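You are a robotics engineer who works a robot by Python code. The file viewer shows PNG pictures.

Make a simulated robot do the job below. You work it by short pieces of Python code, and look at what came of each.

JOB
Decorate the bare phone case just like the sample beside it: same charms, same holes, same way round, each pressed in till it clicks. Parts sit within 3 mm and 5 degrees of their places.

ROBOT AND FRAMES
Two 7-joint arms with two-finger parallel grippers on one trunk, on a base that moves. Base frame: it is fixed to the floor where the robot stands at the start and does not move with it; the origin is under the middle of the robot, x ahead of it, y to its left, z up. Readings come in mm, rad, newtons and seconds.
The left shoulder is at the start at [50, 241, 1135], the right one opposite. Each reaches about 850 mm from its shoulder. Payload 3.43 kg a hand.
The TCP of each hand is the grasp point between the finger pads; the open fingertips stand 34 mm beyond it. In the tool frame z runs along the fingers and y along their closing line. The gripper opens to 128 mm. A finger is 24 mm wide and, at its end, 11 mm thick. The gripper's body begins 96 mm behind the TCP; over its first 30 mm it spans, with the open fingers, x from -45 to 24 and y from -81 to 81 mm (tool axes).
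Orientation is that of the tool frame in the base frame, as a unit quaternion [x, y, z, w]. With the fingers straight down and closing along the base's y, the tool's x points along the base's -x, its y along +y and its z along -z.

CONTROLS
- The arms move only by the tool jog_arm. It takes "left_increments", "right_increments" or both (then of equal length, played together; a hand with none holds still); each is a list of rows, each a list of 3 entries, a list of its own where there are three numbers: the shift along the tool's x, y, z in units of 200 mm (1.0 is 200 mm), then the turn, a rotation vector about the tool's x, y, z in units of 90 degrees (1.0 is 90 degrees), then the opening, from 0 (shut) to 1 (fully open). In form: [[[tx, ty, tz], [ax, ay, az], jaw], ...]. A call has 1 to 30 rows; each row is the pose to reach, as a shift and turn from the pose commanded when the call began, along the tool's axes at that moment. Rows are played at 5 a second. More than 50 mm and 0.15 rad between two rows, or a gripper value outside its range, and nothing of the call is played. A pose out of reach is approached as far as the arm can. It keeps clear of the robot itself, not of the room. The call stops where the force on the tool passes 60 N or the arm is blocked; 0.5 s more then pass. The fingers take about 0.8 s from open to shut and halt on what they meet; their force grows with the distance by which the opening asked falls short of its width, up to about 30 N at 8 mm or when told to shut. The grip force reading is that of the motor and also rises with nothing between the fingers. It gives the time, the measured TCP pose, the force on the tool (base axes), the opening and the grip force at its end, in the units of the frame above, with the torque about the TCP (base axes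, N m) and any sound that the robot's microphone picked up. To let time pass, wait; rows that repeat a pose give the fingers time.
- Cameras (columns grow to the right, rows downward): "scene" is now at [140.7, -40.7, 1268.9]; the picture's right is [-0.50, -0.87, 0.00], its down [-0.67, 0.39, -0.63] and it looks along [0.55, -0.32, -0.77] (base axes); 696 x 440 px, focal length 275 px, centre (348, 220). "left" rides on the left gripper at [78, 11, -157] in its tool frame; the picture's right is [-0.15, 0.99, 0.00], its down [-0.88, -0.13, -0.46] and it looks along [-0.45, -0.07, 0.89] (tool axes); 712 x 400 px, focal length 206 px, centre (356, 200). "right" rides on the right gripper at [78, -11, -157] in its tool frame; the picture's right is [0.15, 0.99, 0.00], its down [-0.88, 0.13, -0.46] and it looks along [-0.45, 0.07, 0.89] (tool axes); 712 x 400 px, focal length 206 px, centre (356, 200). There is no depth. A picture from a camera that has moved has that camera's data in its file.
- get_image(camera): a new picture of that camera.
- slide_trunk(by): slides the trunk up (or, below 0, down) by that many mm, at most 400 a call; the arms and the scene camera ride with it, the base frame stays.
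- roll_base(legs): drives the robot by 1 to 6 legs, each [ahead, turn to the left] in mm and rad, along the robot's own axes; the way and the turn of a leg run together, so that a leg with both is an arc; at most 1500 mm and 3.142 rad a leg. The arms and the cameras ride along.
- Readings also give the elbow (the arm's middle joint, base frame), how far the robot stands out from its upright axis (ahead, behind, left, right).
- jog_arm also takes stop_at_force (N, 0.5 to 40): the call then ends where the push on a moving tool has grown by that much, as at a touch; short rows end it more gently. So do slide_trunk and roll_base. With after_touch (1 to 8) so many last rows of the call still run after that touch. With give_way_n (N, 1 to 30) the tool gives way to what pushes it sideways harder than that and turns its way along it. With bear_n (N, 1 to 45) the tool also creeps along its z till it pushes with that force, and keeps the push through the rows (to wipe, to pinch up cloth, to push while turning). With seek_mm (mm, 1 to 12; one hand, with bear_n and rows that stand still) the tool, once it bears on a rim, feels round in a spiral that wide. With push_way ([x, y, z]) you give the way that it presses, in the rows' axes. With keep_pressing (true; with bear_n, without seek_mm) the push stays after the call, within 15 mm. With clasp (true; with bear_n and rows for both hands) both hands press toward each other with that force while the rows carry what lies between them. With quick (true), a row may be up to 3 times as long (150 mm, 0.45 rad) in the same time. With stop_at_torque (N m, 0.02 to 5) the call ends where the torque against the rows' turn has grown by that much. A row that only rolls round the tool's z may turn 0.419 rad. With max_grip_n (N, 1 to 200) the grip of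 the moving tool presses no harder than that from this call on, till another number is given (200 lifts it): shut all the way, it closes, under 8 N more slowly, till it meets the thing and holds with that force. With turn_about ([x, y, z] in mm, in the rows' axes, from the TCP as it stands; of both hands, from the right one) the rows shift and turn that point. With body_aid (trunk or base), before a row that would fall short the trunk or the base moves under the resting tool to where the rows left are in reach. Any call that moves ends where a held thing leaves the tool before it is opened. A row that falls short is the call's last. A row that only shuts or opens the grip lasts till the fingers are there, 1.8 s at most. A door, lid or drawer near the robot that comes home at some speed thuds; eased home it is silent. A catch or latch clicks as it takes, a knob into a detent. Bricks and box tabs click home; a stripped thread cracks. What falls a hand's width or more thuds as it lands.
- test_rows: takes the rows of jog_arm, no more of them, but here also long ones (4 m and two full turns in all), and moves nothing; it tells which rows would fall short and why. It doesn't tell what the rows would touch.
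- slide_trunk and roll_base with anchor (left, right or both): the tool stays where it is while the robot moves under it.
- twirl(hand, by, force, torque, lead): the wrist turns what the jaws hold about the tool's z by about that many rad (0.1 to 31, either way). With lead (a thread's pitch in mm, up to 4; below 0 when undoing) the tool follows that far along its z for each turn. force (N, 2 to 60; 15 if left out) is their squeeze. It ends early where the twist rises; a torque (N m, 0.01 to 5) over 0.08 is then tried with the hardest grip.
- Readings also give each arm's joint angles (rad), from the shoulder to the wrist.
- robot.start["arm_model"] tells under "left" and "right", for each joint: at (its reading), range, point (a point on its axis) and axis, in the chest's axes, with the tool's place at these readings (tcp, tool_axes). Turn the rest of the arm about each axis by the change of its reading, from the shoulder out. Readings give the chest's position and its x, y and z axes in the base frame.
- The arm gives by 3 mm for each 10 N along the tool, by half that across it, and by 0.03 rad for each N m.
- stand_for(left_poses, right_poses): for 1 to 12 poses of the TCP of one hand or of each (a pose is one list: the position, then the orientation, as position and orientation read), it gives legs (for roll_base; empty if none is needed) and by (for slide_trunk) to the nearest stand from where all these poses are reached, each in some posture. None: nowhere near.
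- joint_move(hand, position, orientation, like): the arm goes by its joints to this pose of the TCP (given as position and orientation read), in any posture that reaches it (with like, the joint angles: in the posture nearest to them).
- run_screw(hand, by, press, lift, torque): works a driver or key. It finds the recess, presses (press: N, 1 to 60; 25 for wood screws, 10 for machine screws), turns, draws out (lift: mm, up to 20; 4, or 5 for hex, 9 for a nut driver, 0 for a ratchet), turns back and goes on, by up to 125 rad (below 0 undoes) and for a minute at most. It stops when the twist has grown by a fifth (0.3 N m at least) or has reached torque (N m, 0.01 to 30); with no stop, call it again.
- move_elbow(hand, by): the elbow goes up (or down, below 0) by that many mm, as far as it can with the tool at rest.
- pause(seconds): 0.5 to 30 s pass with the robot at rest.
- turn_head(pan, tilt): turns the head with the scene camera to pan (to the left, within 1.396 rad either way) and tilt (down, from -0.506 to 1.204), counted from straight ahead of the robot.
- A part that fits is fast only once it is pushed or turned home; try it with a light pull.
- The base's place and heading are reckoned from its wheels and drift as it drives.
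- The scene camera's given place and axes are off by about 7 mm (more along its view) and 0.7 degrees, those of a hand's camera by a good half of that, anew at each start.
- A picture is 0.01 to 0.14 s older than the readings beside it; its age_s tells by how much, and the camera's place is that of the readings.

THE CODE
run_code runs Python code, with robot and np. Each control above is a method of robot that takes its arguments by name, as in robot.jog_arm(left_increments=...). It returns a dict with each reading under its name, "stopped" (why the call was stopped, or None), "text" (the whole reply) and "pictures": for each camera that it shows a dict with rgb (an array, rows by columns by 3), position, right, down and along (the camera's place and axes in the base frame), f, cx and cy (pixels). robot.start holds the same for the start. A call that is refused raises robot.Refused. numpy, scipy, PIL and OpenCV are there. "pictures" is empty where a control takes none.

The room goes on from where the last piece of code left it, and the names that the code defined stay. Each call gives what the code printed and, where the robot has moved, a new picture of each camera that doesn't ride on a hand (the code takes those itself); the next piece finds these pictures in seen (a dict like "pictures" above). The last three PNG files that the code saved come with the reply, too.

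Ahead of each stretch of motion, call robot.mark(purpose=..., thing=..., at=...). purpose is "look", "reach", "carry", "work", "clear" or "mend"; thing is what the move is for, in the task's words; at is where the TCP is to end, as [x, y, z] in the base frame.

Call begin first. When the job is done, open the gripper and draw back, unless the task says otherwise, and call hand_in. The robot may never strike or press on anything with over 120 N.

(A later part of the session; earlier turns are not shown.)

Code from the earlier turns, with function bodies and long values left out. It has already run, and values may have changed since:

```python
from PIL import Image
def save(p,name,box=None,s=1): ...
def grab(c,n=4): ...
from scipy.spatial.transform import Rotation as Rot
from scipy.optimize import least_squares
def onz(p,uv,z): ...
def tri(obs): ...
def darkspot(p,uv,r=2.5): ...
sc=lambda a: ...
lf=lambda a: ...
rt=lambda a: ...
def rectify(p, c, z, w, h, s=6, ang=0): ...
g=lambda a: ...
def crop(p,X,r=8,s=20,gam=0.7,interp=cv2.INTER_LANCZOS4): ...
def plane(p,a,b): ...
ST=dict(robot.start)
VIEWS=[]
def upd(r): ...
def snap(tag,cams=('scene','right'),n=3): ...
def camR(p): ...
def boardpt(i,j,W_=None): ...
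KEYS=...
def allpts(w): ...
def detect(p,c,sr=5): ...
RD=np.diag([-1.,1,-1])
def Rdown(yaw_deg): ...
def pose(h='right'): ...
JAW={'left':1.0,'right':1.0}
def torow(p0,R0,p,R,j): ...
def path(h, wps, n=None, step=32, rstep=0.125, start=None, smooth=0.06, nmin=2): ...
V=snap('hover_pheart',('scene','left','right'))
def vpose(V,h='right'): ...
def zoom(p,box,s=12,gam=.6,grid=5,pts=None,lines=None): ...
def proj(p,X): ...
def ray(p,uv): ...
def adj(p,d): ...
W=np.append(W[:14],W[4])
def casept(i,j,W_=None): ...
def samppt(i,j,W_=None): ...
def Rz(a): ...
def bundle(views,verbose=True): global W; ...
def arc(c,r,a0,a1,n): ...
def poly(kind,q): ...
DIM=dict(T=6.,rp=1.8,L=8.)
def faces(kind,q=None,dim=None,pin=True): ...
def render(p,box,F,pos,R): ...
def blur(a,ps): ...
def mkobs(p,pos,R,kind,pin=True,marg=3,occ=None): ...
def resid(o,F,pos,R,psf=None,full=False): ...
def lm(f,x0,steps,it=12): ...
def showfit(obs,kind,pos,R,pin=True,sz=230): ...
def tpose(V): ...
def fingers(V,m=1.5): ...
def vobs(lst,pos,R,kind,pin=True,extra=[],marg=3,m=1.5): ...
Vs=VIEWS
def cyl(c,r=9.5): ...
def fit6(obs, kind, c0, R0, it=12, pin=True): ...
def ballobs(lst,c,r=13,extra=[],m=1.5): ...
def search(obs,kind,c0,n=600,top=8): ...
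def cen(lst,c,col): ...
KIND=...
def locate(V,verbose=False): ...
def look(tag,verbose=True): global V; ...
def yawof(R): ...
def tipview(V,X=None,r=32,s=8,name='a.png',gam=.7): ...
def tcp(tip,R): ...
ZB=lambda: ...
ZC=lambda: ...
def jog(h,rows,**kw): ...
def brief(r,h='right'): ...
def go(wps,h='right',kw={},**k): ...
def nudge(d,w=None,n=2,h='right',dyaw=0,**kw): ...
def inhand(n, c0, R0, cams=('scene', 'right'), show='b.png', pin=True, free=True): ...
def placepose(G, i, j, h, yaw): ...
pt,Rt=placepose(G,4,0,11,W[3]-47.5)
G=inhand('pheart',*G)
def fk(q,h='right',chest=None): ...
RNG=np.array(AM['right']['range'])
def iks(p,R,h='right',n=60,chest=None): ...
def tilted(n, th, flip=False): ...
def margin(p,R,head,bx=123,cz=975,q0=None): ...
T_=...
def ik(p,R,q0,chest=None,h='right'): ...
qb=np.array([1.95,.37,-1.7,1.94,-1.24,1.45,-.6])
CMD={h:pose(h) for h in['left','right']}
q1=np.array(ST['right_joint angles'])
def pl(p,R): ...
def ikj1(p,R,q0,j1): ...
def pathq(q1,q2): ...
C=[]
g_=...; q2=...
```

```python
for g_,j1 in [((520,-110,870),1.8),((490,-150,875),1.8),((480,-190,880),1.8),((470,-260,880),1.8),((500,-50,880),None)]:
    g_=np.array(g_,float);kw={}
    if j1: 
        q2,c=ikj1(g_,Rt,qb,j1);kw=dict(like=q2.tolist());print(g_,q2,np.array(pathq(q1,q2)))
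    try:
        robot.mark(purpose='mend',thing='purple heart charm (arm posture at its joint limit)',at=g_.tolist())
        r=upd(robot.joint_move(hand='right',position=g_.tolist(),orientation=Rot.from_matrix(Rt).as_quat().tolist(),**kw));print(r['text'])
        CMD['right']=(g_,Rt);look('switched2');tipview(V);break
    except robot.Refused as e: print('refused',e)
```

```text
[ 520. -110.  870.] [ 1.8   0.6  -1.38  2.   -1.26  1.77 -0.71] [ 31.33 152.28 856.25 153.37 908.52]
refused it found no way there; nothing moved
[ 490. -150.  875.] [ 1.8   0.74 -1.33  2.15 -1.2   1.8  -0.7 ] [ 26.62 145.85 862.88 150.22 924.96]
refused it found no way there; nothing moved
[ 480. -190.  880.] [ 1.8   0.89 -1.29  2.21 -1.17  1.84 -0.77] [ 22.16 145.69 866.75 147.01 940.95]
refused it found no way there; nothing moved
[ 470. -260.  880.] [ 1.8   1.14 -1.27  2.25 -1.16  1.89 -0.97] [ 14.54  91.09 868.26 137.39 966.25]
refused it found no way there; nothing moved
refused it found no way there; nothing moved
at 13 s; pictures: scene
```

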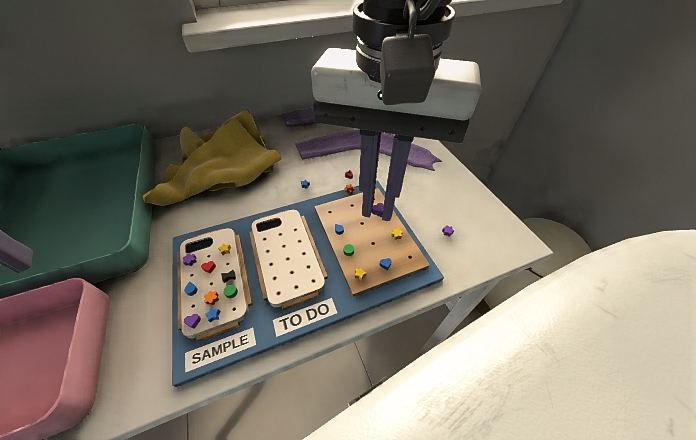

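```python
p0,R0=CMD['right']
def tst(wps,h='right'):
    p0,R0=CMD[h];return robot.test_rows(**{h+'_increments':[torow(p0,R0,np.array(w[0],float),w[1],JAW[h]) for w in wps]})['text']
for via in [(380,-345,830),(400,-400,830),(340,-340,880),(380,-300,830),(350,-300,950),(330,-380,950),(420,-250,830)]:
    for Rv,nm in [(Rdown(-50),'down'),(Rot.from_rotvec([0,-.7,0]).as_matrix()@Rdown(-50),'fwd'),(Rot.from_rotvec([.7,0,0]).as_matrix()@Rdown(-50),'left')]:
        print(via,nm,tst([(via,Rv),(pt+[0,0,20],Rt)])[:110])
for U in VIEWS:
    for c in['left','right']:
        p=U['c_'+c];zs=[z for z in range(0,1400,25) if (np.array([110,-580,z])-p['position'])@p['along']>0 and (proj(p,[110,-580,z])>0).all() and (proj(p,[110,-580,z])<[712,400]).all()]
        print(U['tag'],c,zs[:1],zs[-1:])
save(V['right'],'r.png',None,2)
```

```text
(380, -345, 830) down right hand would fall short: row 1, 2 (row 1: joint 4 at its end (1 is at the shoulder); short by 25.0 mm and 
(380, -345, 830) fwd right hand would fall short: row 1, 2 (row 1: joint 4 at its end (1 is at the shoulder); short by 133.0 mm and
(380, -345, 830) left right hand would fall short: row 2 (row 2: joint 1, 2 at its end (1 is at the shoulder); short by 40.0 mm and 
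(400, -400, 830) down every row is in reach
(400, -400, 830) fwd right hand would fall short: row 1, 2 (row 1: joint 4 at its end (1 is at the shoulder); short by 153.0 mm and
(400, -400, 830) left right hand would fall short: row 2 (row 2: joint 1, 2 at its end (1 is at the shoulder); short by 40.0 mm and 
(340, -340, 880) down right hand would fall short: row 1, 2 (row 1: joint 4 at its end (1 is at the shoulder); short by 43.0 mm and 
(340, -340, 880) fwd right hand would fall short: row 1, 2 (row 1: joint 4 at its end (1 is at the shoulder); short by 143.0 mm and
(340, -340, 880) left right hand would fall short: row 2 (row 2: joint 1, 2 at its end (1 is at the shoulder); short by 41.0 mm and 
(380, -300, 830) down right hand would fall short: row 1, 2 (row 1: joint 4 at its end (1 is at the shoulder); short by 41.0 mm and 
(380, -300, 830) fwd right hand would fall short: row 1, 2 (row 1: joint 4 at its end (1 is at the shoulder); short by 109.0 mm and
(380, -300, 830) left right hand would fall short: row 2 (row 2: joint 1, 2 at its end (1 is at the shoulder); short by 37.0 mm and 
(350, -300, 950) down right hand would fall short: row 2 (row 2: joint 1, 2 at its end (1 is at the shoulder); short by 67.0 mm and 
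(350, -300, 950) fwd right hand would fall short: row 1, 2 (row 1: joint 4 at its end (1 is at the shoulder); short by 114.0 mm and
(350, -300, 950) left right hand would fall short: row 2 (row 2: joint 2 at its end (1 is at the shoulder); short by 43.0 mm and 0.0
(330, -380, 950) down right hand would fall short: row 2 (row 2: joint 1, 2 at its end (1 is at the shoulder); short by 63.0 mm and 
(330, -380, 950) fwd right hand would fall short: row 1, 2 (row 1: joint 4 at its end (1 is at the shoulder); short by 160.0 mm and
(330, -380, 950) left right hand would fall short: row 1, 2 (row 1: joint 1, 6 at its end (1 is at the shoulder); short by 11.0 mm a
(420, -250, 830) down right hand would fall short: row 2 (row 2: joint 1, 2 at its end (1 is at the shoulder); short by 58.0 mm and 
(420, -250, 830) fwd right hand would fall short: row 1, 2 (row 1: joint 4 at its end (1 is at the shoulder); short by 64.0 mm and 
(420, -250, 830) left right hand would fall short: row 2 (row 2: joint 2 at its end (1 is at the shoulder); short by 35.0 mm and 0.1
start left [0] [700]
start right [0] [675]
rolled left [0] [325]
rolled right [0] [300]
lowered left [0] [175]
lowered right [0] [125]
hover_pheart left [0] [325]
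hover_pheart right [0] [25]
at_pheart left [0] [325]
at_pheart right [0] [175]
grip_pheart left [0] [325]
grip_pheart right [0] [175]
over_pheart left [0] [325]
over_pheart right [0] [575]
switched left [0] [200]
switched right [0] [675]
at 13 s; pictures: scene, r.png
```

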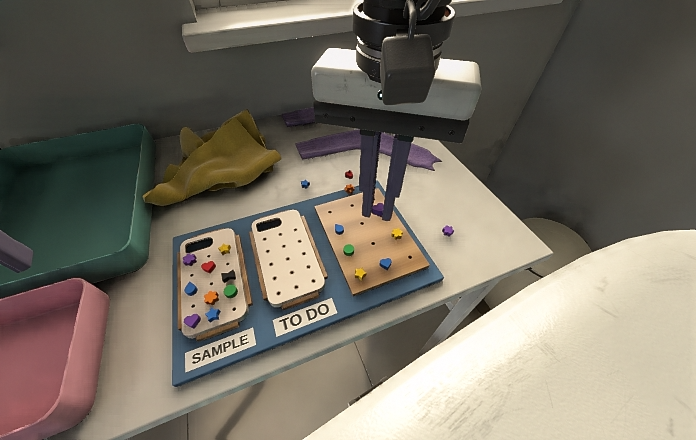

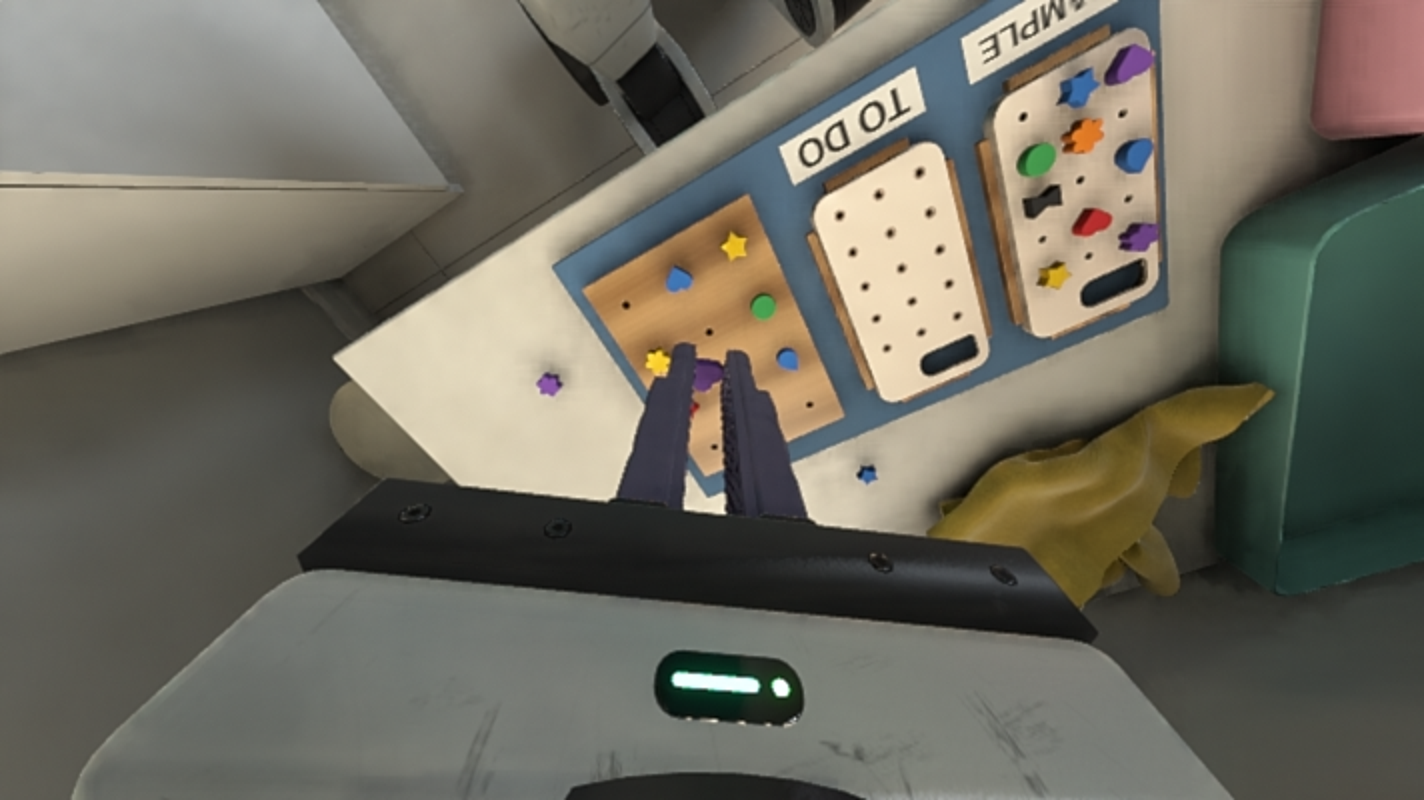

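```python
n1,d1=plane(V['c_right'],(222,95.5),(0,93.5));n2,d2=plane(Vs[0]['c_right'],(283,49),(205,0))
for z in[0,500,950]: print(z,np.linalg.solve(np.array([n1[:2],n2[:2]]),[d1-n1[2]*z,d2-n2[2]*z]),'x at y=-588: %.0f'%((d1-n1[2]*z+n1[1]*588)/n1[0]))
for z in [820,850,880]:
  for x in [380,400,420,440]:
    for y in [-340,-370,-400,-430]:
        via=np.array([x,y,z],float)
        rows=path('right',[(via,Rdown(-50)),(pt+[0,0,16],Rt)],n=30)
        t=robot.test_rows(right_increments=rows)['text']
        if t.startswith('every'):
            cl=[]
            for j1 in np.linspace(0,2.2,12):
                q,c=ikj1(via,Rdown(-50),np.array([j1,1.7,.3-j1,2.3,-1,1.6,-1.2]),j1)
                if c<.1: cl.append(np.linalg.norm(fk(q)[2][3][:2]-[78,-588]))
            print(via,'ok; least elbow-corner %.0f'%min(cl))
```

```text
0 [  71.61 -601.75] x at y=-588: 82
500 [  78.62 -592.35] x at y=-588: 82
950 [  84.92 -583.89] x at y=-588: 82
[ 380. -430.  820.] ok; least elbow-corner 61
[ 400. -340.  820.] ok; least elbow-corner 108
[ 400. -400.  820.] ok; least elbow-corner 76
[ 400. -430.  820.] ok; least elbow-corner 68
[ 420. -400.  820.] ok; least elbow-corner 90
[ 420. -430.  820.] ok; least elbow-corner 80
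[ 440. -400.  820.] ok; least elbow-corner 107
[ 440. -430.  820.] ok; least elbow-corner 95
[ 380. -370.  850.] ok; least elbow-corner 76
[ 380. -400.  850.] ok; least elbow-corner 67
[ 400. -370.  850.] ok; least elbow-corner 90
[ 400. -430.  880.] ok; least elbow-corner 74
[ 420. -430.  880.] ok; least elbow-corner 85
[ 440. -430.  880.] ok; least elbow-corner 100
at 13 s; pictures: scene
```

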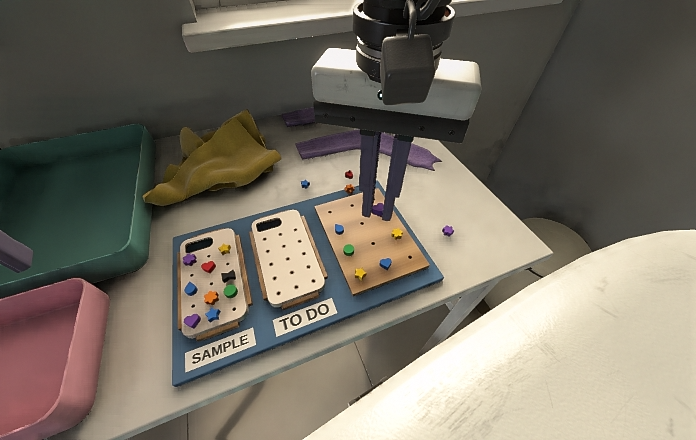

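```python
def go(wps,h='right',kw={},**k):
    k.setdefault('start',CMD[h]);rows=path(h,wps,**k);t=robot.test_rows(**{h+'_increments':rows})['text']
    if not t.startswith('every'): raise RuntimeError(t)
    return jog(h,rows,**kw)
robot.mark(purpose='mend',thing='purple heart charm (arm posture at its joint limit)',at=pt.tolist())
r=go([((440,-400,822),Rdown(-50))],step=24);print(r['right_joint angles'],r['right_elbow'],r['stands out'])
look('via')
r=go([((470,-260,835),Rdown(-53)),(pt+[0,0,16],Rt),(pt,Rt)],step=26);print(r['right_joint angles'],r['right_elbow'],r['stands out'])
look('over_pheart');G=inhand('pheart',*G);tipview(V);print(casept(4,0))
```

```text
t 15.5 stopped: None | pos [ 440.8 -399.2  817.9] yaw -49.8 F [-0.3, 0.0, 0.3] T [0.02, 0.0, -0.04] w 13.7 gf 30.8
    read-cmd [ 0.8  0.8 -4.1] [-2.66 -0.97  3.52]
[-0.717, 1.457, 1.077, 2.272, -1.405, 1.899, -1.637] [201.1, -554.3, 957.2] [470.0, 280.0, 528.0, 615.0]
via seen pose [ 440.63 -398.23  819.17] tip [ 440.58 -398.33  785.17] yaw -49.8 z [-0.001, -0.003, -1.0] n 5
Traceback (most recent call last):
  File "code27", line 9, in <module>
    r=go([((470,-260,835),Rdown(-53)),(pt+[0,0,16],Rt),(pt,Rt)],step=26);print(r['right_joint angles'],r['right_elbow'],r['stands out'])
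  File "code27", line 4, in go
    if not t.startswith('every'): raise RuntimeError(t)
                                  ^^^^^^^^^^^^^^^^^^^^^
RuntimeError: right hand would fall short: row 14, 15, 16, 17 (row 14: joint 1, 2 at its end (1 is at the shoulder); short by 24.0 mm and 0.0 rad; another posture of the arm reaches the last pose; with body_aid the robot looks for a place from which the rows are in reach)
at 15 s; pictures: scene
```

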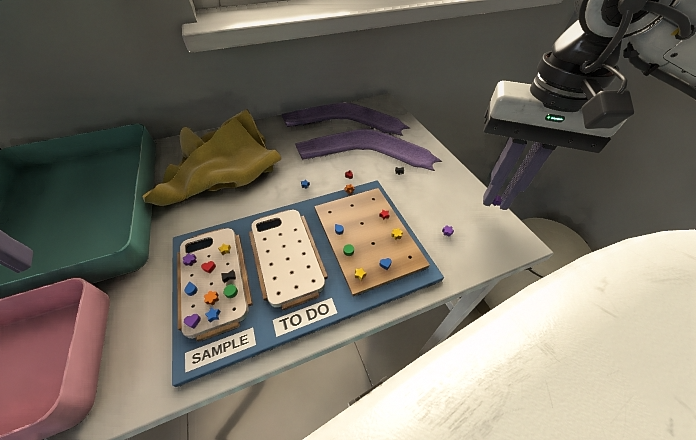

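```python
OKP=[]
for via in [None,(440,-370,815),(430,-350,815),(420,-340,820),(425,-330,820),(450,-380,805),(460,-380,810),(440,-340,822),(430,-370,805),(450,-340,812)]:
    for n in [18,24,30]:
        wps=([(via,Rdown(-50))] if via else [])+[((455,-270,828),Rdown(-53)),(pt+[0,0,12],Rt),(pt,Rt)]
        t=robot.test_rows(right_increments=path('right',wps,n=n,start=CMD['right']))['text'];print(via,n,t[:100])
```

```text
None 18 right hand would fall short: row 15, 16, 17, 18 (row 15: joint 1, 2 at its end (1 is at the shoulder
None 24 right hand would fall short: row 20, 21, 22, 23, 24 (row 20: joint 1, 2 at its end (1 is at the shou
None 30 right hand would fall short: row 25, 26, 27, 28, 29, 30 (row 25: joint 1, 2 at its end (1 is at the 
(440, -370, 815) 18 right hand would fall short: row 15, 16, 17, 18 (row 15: joint 1, 2 at its end (1 is at the shoulder
(440, -370, 815) 24 right hand would fall short: row 20, 21, 22, 23, 24 (row 20: joint 1, 2 at its end (1 is at the shou
(440, -370, 815) 30 right hand would fall short: row 25, 26, 27, 28, 29, 30 (row 25: joint 1, 2 at its end (1 is at the 
(430, -350, 815) 18 right hand would fall short: row 15, 16, 17, 18 (row 15: joint 1, 2 at its end (1 is at the shoulder
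(430, -350, 815) 24 right hand would fall short: row 20, 21, 22, 23, 24 (row 20: joint 1, 2 at its end (1 is at the shou
(430, -350, 815) 30 right hand would fall short: row 25, 26, 27, 28, 29, 30 (row 25: joint 1, 2 at its end (1 is at the 
(420, -340, 820) 18 right hand would fall short: row 15, 16, 17, 18 (row 15: joint 1, 2 at its end (1 is at the shoulder
(420, -340, 820) 24 right hand would fall short: row 20, 21, 22, 23, 24 (row 20: joint 1, 2 at its end (1 is at the shou
(420, -340, 820) 30 right hand would fall short: row 25, 26, 27, 28, 29, 30 (row 25: joint 1, 2 at its end (1 is at the 
(425, -330, 820) 18 right hand would fall short: row 15, 16, 17, 18 (row 15: joint 1, 2 at its end (1 is at the shoulder
(425, -330, 820) 24 right hand would fall short: row 20, 21, 22, 23, 24 (row 20: joint 1, 2 at its end (1 is at the shou
(425, -330, 820) 30 right hand would fall short: row 25, 26, 27, 28, 29, 30 (row 25: joint 1, 2 at its end (1 is at the 
(450, -380, 805) 18 right hand would fall short: row 15, 16, 17, 18 (row 15: joint 1, 2 at its end (1 is at the shoulder
(450, -380, 805) 24 right hand would fall short: row 20, 21, 22, 23, 24 (row 20: joint 1, 2 at its end (1 is at the shou
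(450, -380, 805) 30 right hand would fall short: row 25, 26, 27, 28, 29, 30 (row 25: joint 1, 2 at its end (1 is at the 
(460, -380, 810) 18 right hand would fall short: row 15, 16, 17, 18 (row 15: joint 1, 2 at its end (1 is at the shoulder
(460, -380, 810) 24 right hand would fall short: row 20, 21, 22, 23, 24 (row 20: joint 1, 2 at its end (1 is at the shou
(460, -380, 810) 30 right hand would fall short: row 25, 26, 27, 28, 29, 30 (row 25: joint 1, 2 at its end (1 is at the 
(440, -340, 822) 18 right hand would fall short: row 15, 16, 17, 18 (row 15: joint 1, 2 at its end (1 is at the shoulder
(440, -340, 822) 24 right hand would fall short: row 20, 21, 22, 23, 24 (row 20: joint 1, 2 at its end (1 is at the shou
(440, -340, 822) 30 right hand would fall short: row 25, 26, 27, 28, 29, 30 (row 25: joint 1, 2 at its end (1 is at the 
(430, -370, 805) 18 right hand would fall short: row 15, 16, 17, 18 (row 15: joint 1, 2 at its end (1 is at the shoulder
(430, -370, 805) 24 right hand would fall short: row 20, 21, 22, 23, 24 (row 20: joint 1, 2 at its end (1 is at the shou
(430, -370, 805) 30 right hand would fall short: row 25, 26, 27, 28, 29, 30 (row 25: joint 1, 2 at its end (1 is at the 
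(450, -340, 812) 18 right hand would fall short: row 15, 16, 17, 18 (row 15: joint 1, 2 at its end (1 is at the shoulder
(450, -340, 812) 24 right hand would fall short: row 20, 21, 22, 23, 24 (row 20: joint 1, 2 at its end (1 is at the shou
(450, -340, 812) 30 right hand would fall short: row 25, 26, 27, 28, 29, 30 (row 25: joint 1, 2 at its end (1 is at the
at 15 s; pictures: scene
```

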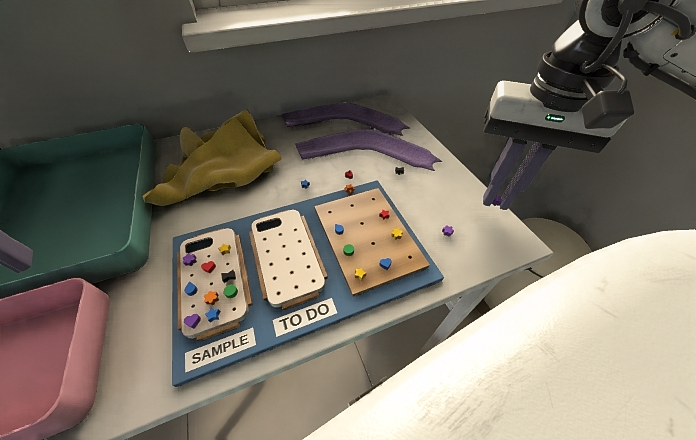

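```python
for via in [(455,-370,815),(470,-340,815),(480,-300,822),(440,-370,815),(440,-340,815),(440,-400,805)]:
    for rv in [(0,0),(.1,0),(.2,0),(.3,0),(.1,-.15),(.2,-.25),(0,-.2)]:
        Rv=Rot.from_rotvec([rv[0],rv[1],0]).as_matrix()@Rdown(-50)
        wps=[(via,Rv),((480,-250,832),Rv),(pt+[0,0,12],Rt),(pt,Rt)]
        ok=[robot.test_rows(right_increments=path('right',wps,n=n,start=CMD['right']))['text'].startswith('every') for n in(20,28)]
        w=np.array(via)-236*Rv[:,2]
        if any(ok): print(via,rv,ok,'%.0f'%np.linalg.norm(w-[205,-550,975]))
```

```text
at 15 s; pictures: scene
```

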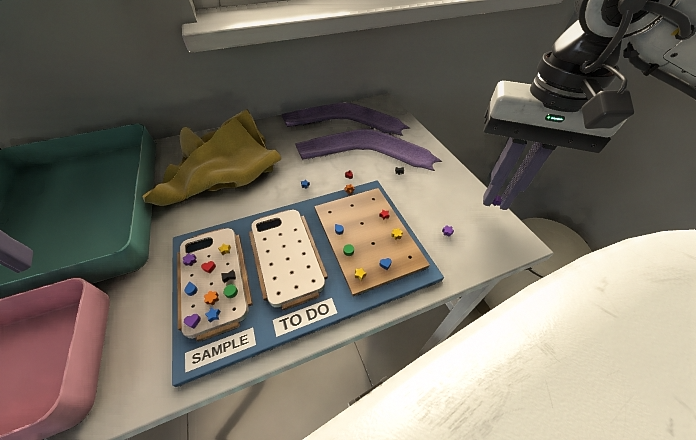

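```python
qn=np.array(ST['right_joint angles'])
for d6 in [0,.35,.5]:
    q=qn.copy();q[5]-=d6;p_,R_t,J=fk(q);print('d6',d6,p_,R_t[:,2])
    for j1 in [-.7,-.5,-.3,-.2,-.1,0,.1,.2,.3,.5]:
        q,c=ikj1(p_,R_t,q,j1);J=fk(q)[2];print('   ',q,J[3],'%.2f'%c,'%.0f'%np.linalg.norm(J[3][:2]-[82,-588]))
```

```text
d6 0 [ 442.66 -398.92  819.39] [ 0. -0. -1.]
    [-0.7   1.46  1.06  2.27 -1.41  1.9  -1.64] [ 203.78 -551.02  955.31] 0.00 127
    [-0.5   1.44  0.88  2.27 -1.42  1.93 -1.63] [ 207.02 -550.39  947.03] 0.00 131
    [-0.3   1.41  0.7   2.27 -1.43  1.97 -1.62] [ 211.71 -549.13  935.75] 0.00 135
    [-0.2   1.39  0.62  2.27 -1.44  2.   -1.62] [ 215.05 -548.    928.16] 0.00 139
    [-0.1   1.36  0.54  2.27 -1.46  2.04 -1.62] [ 219.55 -546.22  918.48] 0.00 144
    [ 0.    1.32  0.46  2.27 -1.48  2.09 -1.61] [ 225.87 -543.25  905.75] 0.00 151
    [ 0.1   1.25  0.4   2.27 -1.5   2.16 -1.6 ] [ 235.2  -538.07  888.58] 0.00 161
    [ 0.2   1.16  0.36  2.27 -1.54  2.26 -1.6 ] [ 249.39 -528.63  865.49] 0.00 178
    [ 0.3   1.04  0.33  2.27 -1.6   2.39 -1.6 ] [ 270.83 -511.54  836.18] 0.00 204
    [ 0.5   0.68  0.37  2.27 -1.87  2.78 -1.72] [ 337.54 -441.99  777.08] 0.00 294
d6 0.35 [ 507.67 -350.7   833.56] [ 0.28  0.2  -0.94]
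    [-0.7   1.46  1.06  2.27 -1.41  1.55 -1.64] [ 203.78 -551.02  955.31] 0.00 127
    [-0.5   1.44  0.88  2.27 -1.42  1.58 -1.63] [ 207.02 -550.39  947.03] 0.00 131
    [-0.3   1.41  0.7   2.27 -1.44  1.62 -1.63] [ 211.71 -549.13  935.75] 0.00 135
    [-0.2   1.39  0.62  2.27 -1.45  1.65 -1.62] [ 215.05 -548.    928.16] 0.00 139
    [-0.1   1.36  0.54  2.27 -1.46  1.69 -1.62] [ 219.55 -546.22  918.48] 0.00 144
    [ 0.    1.32  0.46  2.27 -1.49  1.74 -1.61] [ 225.87 -543.25  905.75] 0.00 151
    [ 0.1   1.25  0.4   2.27 -1.51  1.81 -1.61] [ 235.2  -538.07  888.58] 0.00 161
    [ 0.2   1.16  0.36  2.27 -1.55  1.91 -1.6 ] [ 249.39 -528.63  865.49] 0.00 178
    [ 0.3   1.04  0.33  2.27 -1.61  2.04 -1.61] [ 270.83 -511.54  836.18] 0.00 204
    [ 0.5   0.68  0.37  2.27 -1.83  2.43 -1.68] [ 337.54 -441.99  777.08] 0.00 294
d6 0.5 [ 533.56 -331.47  848.09] [ 0.39  0.28 -0.88]
    [-0.7   1.46  1.06  2.27 -1.41  1.4  -1.64] [ 203.78 -551.02  955.31] 0.00 127
    [-0.5   1.44  0.88  2.27 -1.42  1.43 -1.63] [ 207.02 -550.39  947.03] 0.00 131
    [-0.3   1.41  0.7   2.27 -1.44  1.47 -1.63] [ 211.71 -549.13  935.75] 0.00 135
    [-0.2   1.39  0.62  2.27 -1.45  1.5  -1.62] [ 215.05 -548.    928.16] 0.00 139
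    [-0.1   1.36  0.54  2.27 -1.47  1.54 -1.62] [ 219.55 -546.22  918.48] 0.00 144
    [ 0.    1.32  0.46  2.27 -1.49  1.59 -1.61] [ 225.87 -543.25  905.75] 0.00 151
    [ 0.1   1.25  0.4   2.27 -1.52  1.66 -1.61] [ 235.2  -538.07  888.58] 0.00 161
    [ 0.2   1.16  0.36  2.27 -1.56  1.76 -1.61] [ 249.39 -528.63  865.49] 0.00 178
    [ 0.3   1.04  0.33  2.27 -1.62  1.89 -1.61] [ 270.83 -511.54  836.18] 0.00 204
    [ 0.5   0.68  0.37  2.27 -1.82  2.28 -1.67] [ 337.54 -441.99  777.09] 0.00 294
at 15 s; pictures: none, as the robot has not moved
```

```python
wps=[]
for d6 in [.17,.34,.5]:
    q=qn.copy();q[5]-=d6;p_,R_t,J=fk(q);wps.append((p_,Rot.from_matrix(R_t).as_matrix()))
r=go(wps,rstep=.1);print(r['right_joint angles'],r['right_elbow'])
r=upd(robot.move_elbow(hand='right',by=float(850-r['right_elbow'][2])));brief(r);print(r['right_joint angles'],r['right_elbow'],pose()[0]-CMD['right'][0])
look('elbow_down')
for wps in [[(pt+[0,0,18],Rt),(pt,Rt)],[((540,-220,845),CMD['right'][1]),(pt+[0,0,18],Rt),(pt,Rt)]]:
    print(robot.test_rows(right_increments=path('right',wps,step=24,start=CMD['right']))['text'])
```

```text
t 17.4 stopped: None | pos [ 534.  -330.6  847. ] yaw -49.0 F [0.2, -0.7, -0.3] T [0.02, 0.0, -0.01] w 13.7 gf 29.7
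    read-cmd [ 0.44  0.87 -1.09] [-4.76 -0.94 -1.28]
[-0.648, 1.461, 1.005, 2.272, -1.415, 1.4, -1.63] [207.0, -549.5, 954.5]
t 19.4 stopped: None | pos [ 534.4 -330.4  846.8] yaw -49.1 F [0.0, 0.1, -0.3] T [-0.01, 0.02, -0.02] w 13.7 gf 30.3
[0.262, 1.112, 0.319, 2.272, -1.593, 1.812, -1.6] [257.6, -522.2, 850.9] [ 0.84  1.07 -1.29]
elbow_down seen pose [ 533.53 -330.32  846.96] tip [ 546.57 -320.78  817.05] yaw -49.0 z [0.383, 0.281, -0.88] n 6
every row is in reach
every row is in reach
at 19 s; pictures: scene
```

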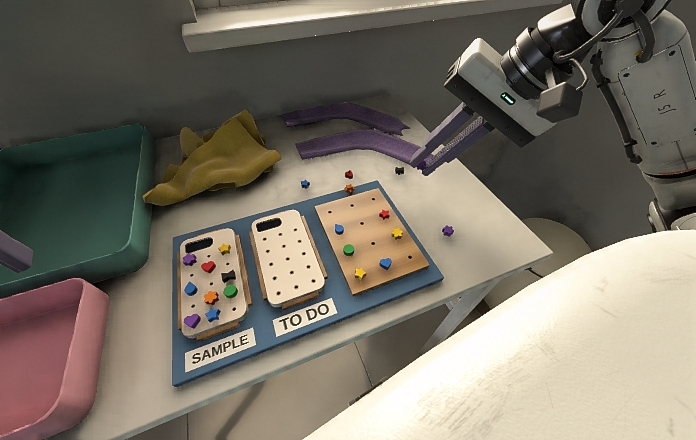

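```python
robot.mark(purpose='carry',thing='purple heart charm',at=(pt-[0,0,11]).tolist())
r=go([(pt+[0,0,18],Rt),(pt,Rt)],step=24);print(r['right_joint angles'],r['right_elbow'])
look('over_pheart');G=inhand('pheart',*G);tipview(V);print(casept(4,0))
save(VIEWS[-2]['right'],'c.png',(300,80,700,300),4)
```

```text
t 23.0 stopped: None | pos [479.4 -35.9 815.8] yaw -55.9 F [-0.1, 0.7, 1.1] T [0.0, -0.02, 0.0] w 13.7 gf 30.1
    read-cmd [-0.13  0.88 -0.64] [-1.88 -3.53  0.41]
[1.656, 0.36, -1.391, 2.056, -1.405, 1.719, -0.452] [500.4, -330.8, 1002.7]
over_pheart seen pose [479.83 -36.14 815.75] tip [479.99 -36.13 781.75] yaw -55.9 z [0.005, 0.0, -1.0] n 8
pheart world c [479.01 -37.67 784.72] heading -10.6 axis [ 0.03 -0.    1.  ] | tool c [-0.73 -1.66 31.02] axis [-0.02  0.03 -1.  ] e 7.7
[478.3  -38.21 770.78]
at 23 s; pictures: scene, b.png, a.png, c.png
```

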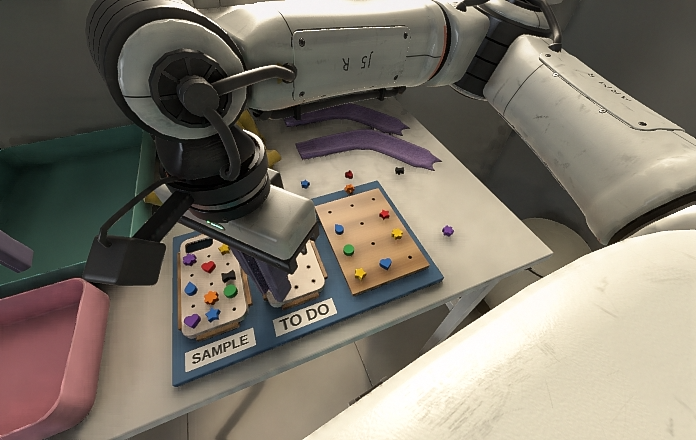

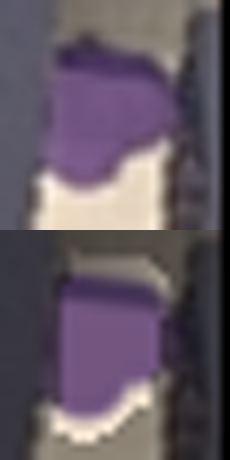

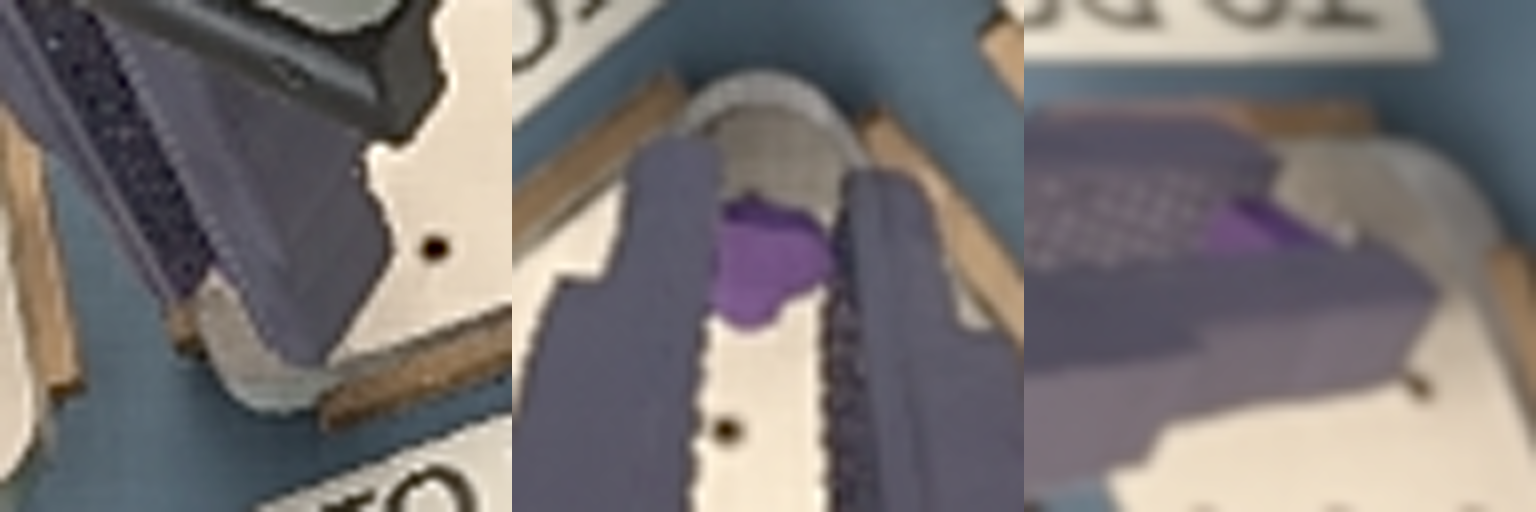

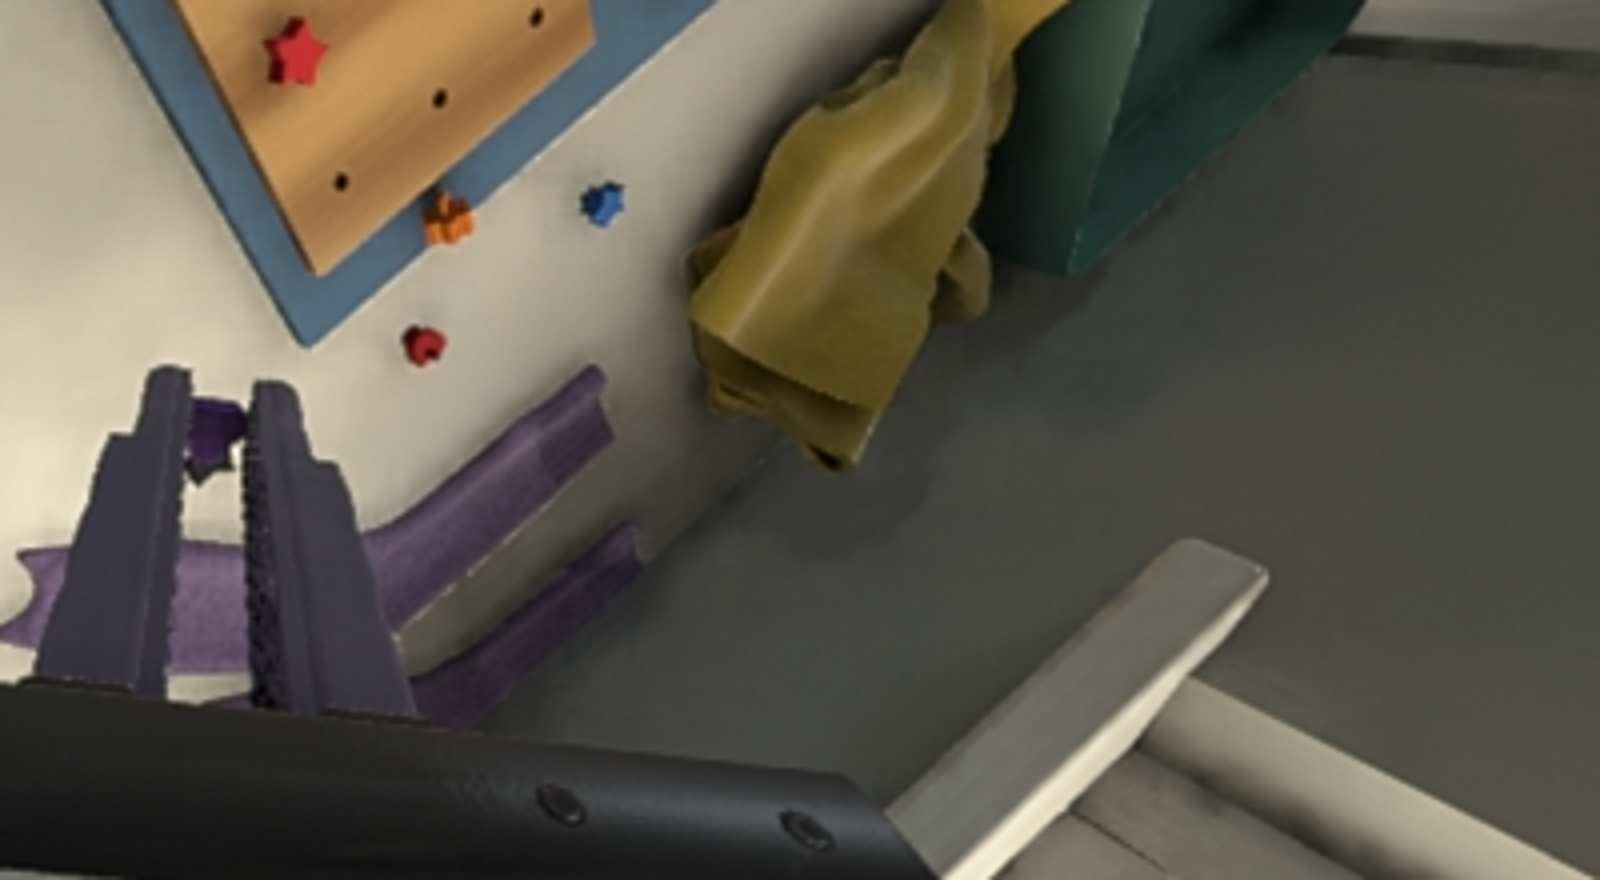

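```python
def totool(p,tp):
    P_,R=tp;q=dict(p);q['position']=R.T@(p['position']-P_)
    for k in['right','down','along']: q[k]=R.T@p[k]
    return q
def inhandN(n,G,lst,show='b.png',pin=True,free=True,m=0.3):
    k=KIND[n];c,Rc=G
    for rep in range(2):
        obs=[]
        for U,cam in lst:
            p,R=U['tp']
            for o in vobs([(U,cam)],p+R@(c-Rc[:,2]*DIM['T']/2),R@Rc,k,pin,marg=2,m=m): o['p']=totool(o['p'],U['tp']);obs.append(o)
        if free: c,Rc,e=fit6(obs,k,c,Rc,10,pin)
        else:
            a=np.arctan2((RD@Rc)[1,0],(RD@Rc)[0,0]);F=faces(k,pin=pin);c0=c.copy();un=lambda x:(c0+x[:3],RD@Rz(x[3]))
            x,e=lm(lambda x:np.concatenate([resid(o,F,un(x)[0]+[0,0,DIM['T']/2],un(x)[1]) for o in obs]+[[x[2]*60]]),[0,0,0,a],[.2,.2,.2,.03]);c,Rc=un(x)
    if show: Image.fromarray(showfit(obs,k,c-Rc[:,2]*DIM['T']/2,Rc,pin,200)).save(show)
    p,R=V['tp'];Rw=R@Rc
    print(n,'world c',p+R@c,'heading %.1f'%np.degrees(np.arctan2(Rw[1,0],Rw[0,0])),'axis',Rw[:,2],'| tool c',c,'axis',Rc[:,2],'e %.1f'%e)
    return c,Rc
print([(i,U['tag']) for i,U in enumerate(VIEWS)])
DIM['L']=5.5
lst=[(VIEWS[5],'scene'),(VIEWS[5],'right'),(VIEWS[6],'scene'),(VIEWS[7],'scene'),(VIEWS[7],'right'),(VIEWS[8],'right')]
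G1=inhandN('pheart',G,lst,show='a.png');G2=inhandN('pheart',G,lst,free=False)
for l in lst: inhandN('pheart',G2,[l],show=None,free=False)
locate(V,True);print([KEYS[k] for k in V['det_right']])
```

```text
[(0, 'start'), (1, 'rolled'), (2, 'lowered'), (3, 'hover_pheart'), (4, 'at_pheart'), (5, 'grip_pheart'), (6, 'over_pheart'), (7, 'switched'), (8, 'via'), (9, 'elbow_down'), (10, 'over_pheart')]
pheart world c [479.13 -37.98 784.82] heading -9.3 axis [-0.03 -0.01  1.  ] | tool c [-1.05 -1.74 30.92] axis [ 0.01 -0.03 -1.  ] e 9.2
pheart world c [479.13 -37.94 784.88] heading -10.1 axis [-0. -0.  1.] | tool c [-1.02 -1.72 30.87] axis [ 0.  0. -1.] e 9.2
pheart world c [479.13 -37.94 784.88] heading -10.1 axis [-0. -0.  1.] | tool c [-1.02 -1.72 30.87] axis [ 0.  0. -1.] e 7.9
pheart world c [479.03 -37.77 784.96] heading -7.5 axis [-0. -0.  1.] | tool c [-0.83 -1.7  30.78] axis [ 0.  0. -1.] e 5.0
pheart world c [479.37 -37.74 784.94] heading -12.6 axis [-0. -0.  1.] | tool c [-0.99 -1.4  30.81] axis [ 0.  0. -1.] e 10.2
pheart world c [479.01 -37.45 785.31] heading -12.0 axis [-0. -0.  1.] | tool c [-0.55 -1.53 30.43] axis [ 0.  0. -1.] e 14.4
pheart world c [478.94 -38.12 784.9 ] heading -10.0 axis [-0. -0.  1.] | tool c [-1.06 -1.97 30.84] axis [ 0.  0. -1.] e 7.6
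pheart world c [479.12 -37.94 784.87] heading -10.0 axis [-0. -0.  1.] | tool c [-1.02 -1.72 30.87] axis [ 0.  0. -1.] e 8.3
scene 14 [-0.02 -0.25  0.07 -0.33 -0.5  -0.01]
left 15 [-0.17  0.28 -0.53 -0.56 -0.09 -0.44]
right 8 [ 0.92  1.3  -0.58  0.81  1.73  3.61]
[('c', 0, 0), ('c', 1, 2), ('s', 0, 1), ('s', 1, 0), ('s', 1, 2), ('s', 2, 1), ('s', 3, 0), ('s', 4, 2)]
at 23 s; pictures: a.png, b.png
```

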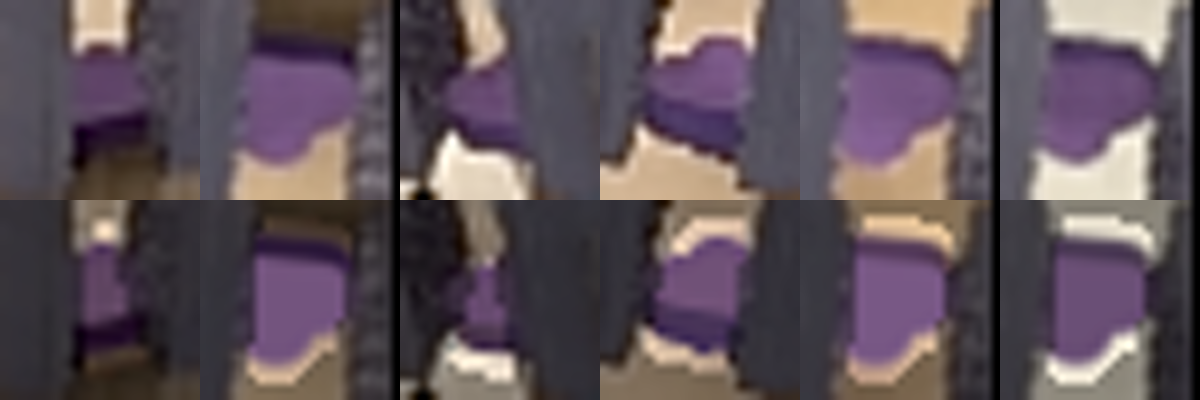

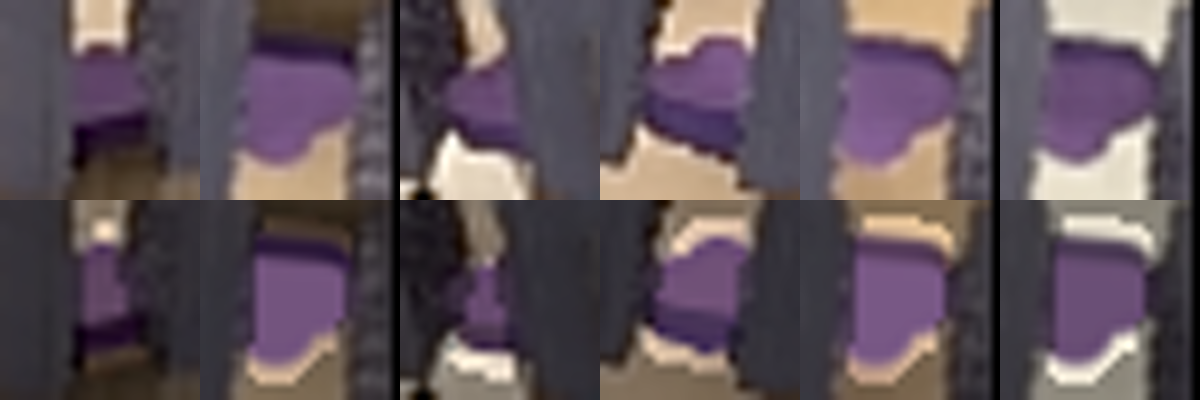

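```python
G=G2
def status(G,i,j):
    p,R=V['tp'];c=p+R@G[0];Rw=R@G[1];u=c-4*Rw[:,2];tipp=u-DIM['L']*Rw[:,2]
    print('underside err',(u-casept(i,j))[:2],'h %.2f'%(u[2]-ZC()),'pin tip err',(tipp-casept(i,j))[:2],'heading err %.1f'%(np.degrees(np.arctan2(Rw[1,0],Rw[0,0]))-W[3]))
    return (tipp-casept(i,j))[:2],u[2]-ZC()
def descend(dxy,dz,dyaw=0,force=5,n=6,h='right'):
    p,R=CMD[h];R2=Rz(np.radians(dyaw))@R
    return jog(h,[torow(p,R,p+[dxy[0],dxy[1],-dz*(k+1)/n],R2,JAW[h]) for k in range(n)],stop_at_force=force)
e,h=status(G,4,0)
r=descend(-e,h,1.3)
look('in_pheart');status(G,4,0);tipview(V)
```

```text
underside err [0.84 0.28] h 9.60 pin tip err [0.87 0.28] heading err -1.6
t 24.4 stopped: None | pos [479.7 -37.2 807.7] yaw -54.5 F [-0.9, -1.1, 2.5] T [-0.02, 0.06, 0.02] w 13.7 gf 30.0
    read-cmd [ 1.04 -0.14  0.86] [-0.86  2.69  2.78]
in_pheart seen pose [478.79 -36.1  807.17] tip [478.75 -36.15 773.17] yaw -54.5 z [-0.001, -0.002, -1.0] n 7
underside err [-0.36  0.23] h 1.04 pin tip err [-0.36  0.22] heading err -0.3
at 24 s; pictures: scene, a.png
```

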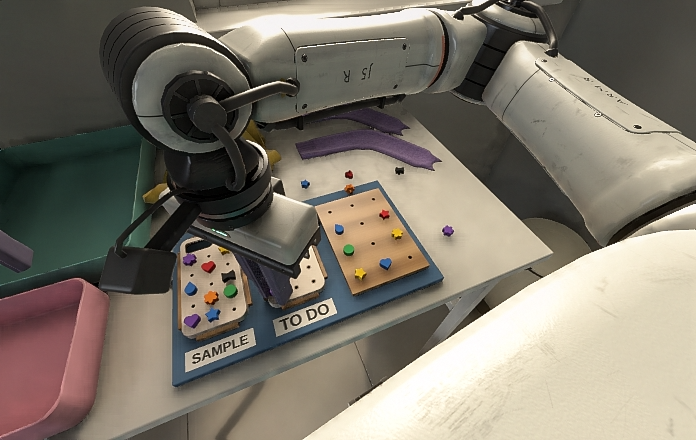

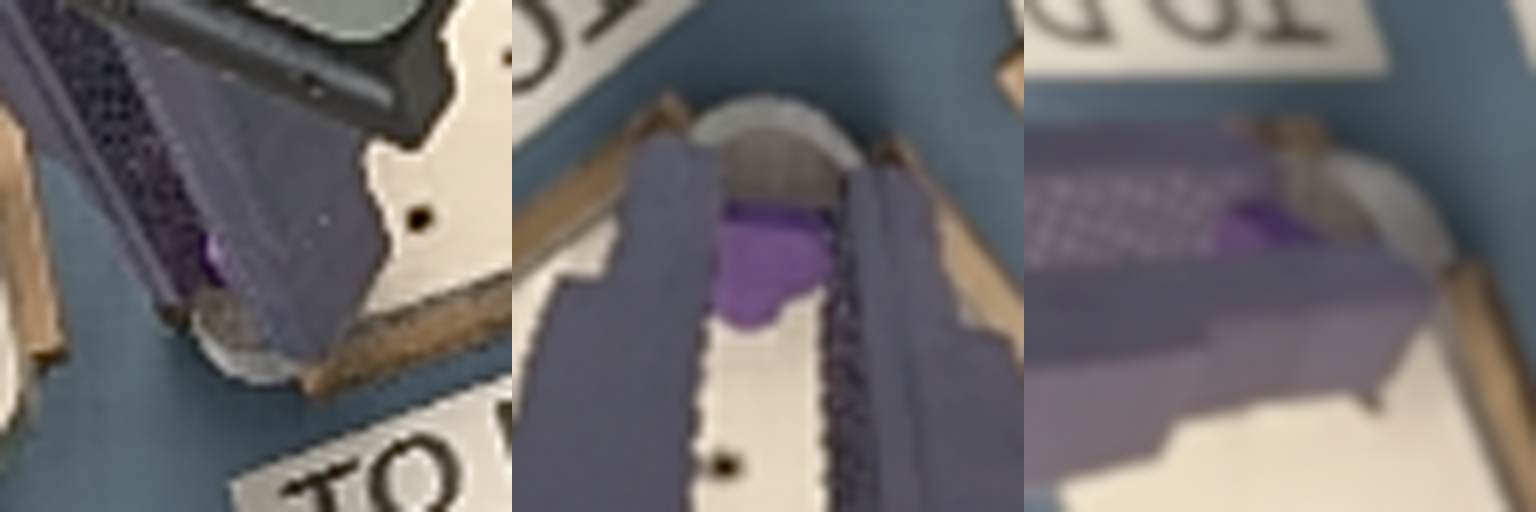

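```python
robot.mark(purpose='work',thing='purple heart charm',at=(CMD['right'][0]-[0,0,1]).tolist())
r=descend([0,0],4.5,force=18,n=5)
look('pressed_pheart');status(G,4,0);Gp=inhandN('pheart',G,[(V,'right')],free=False);tipview(V)
```

```text
t 25.6 stopped: None | pos [479.7 -36.7 806. ] yaw -54.5 F [1.9, -3.0, 13.6] T [-0.12, 0.06, 0.03] w 13.7 gf 29.8
    read-cmd [1.04 0.36 3.66] [-1.78  0.92  2.78]
pressed_pheart seen pose [479.03 -36.31 806.37] tip [479.01 -36.34 772.37] yaw -54.6 z [-0.001, -0.001, -1.0] n 7
underside err [-0.1   0.05] h 0.23 pin tip err [-0.11  0.04] heading err -0.3
pheart world c [478.1  -37.74 775.55] heading -8.4 axis [0. 0. 1.] | tool c [-0.61 -1.55 30.82] axis [ 0.  0. -1.] e 5.3
at 26 s; pictures: scene, b.png, a.png
```

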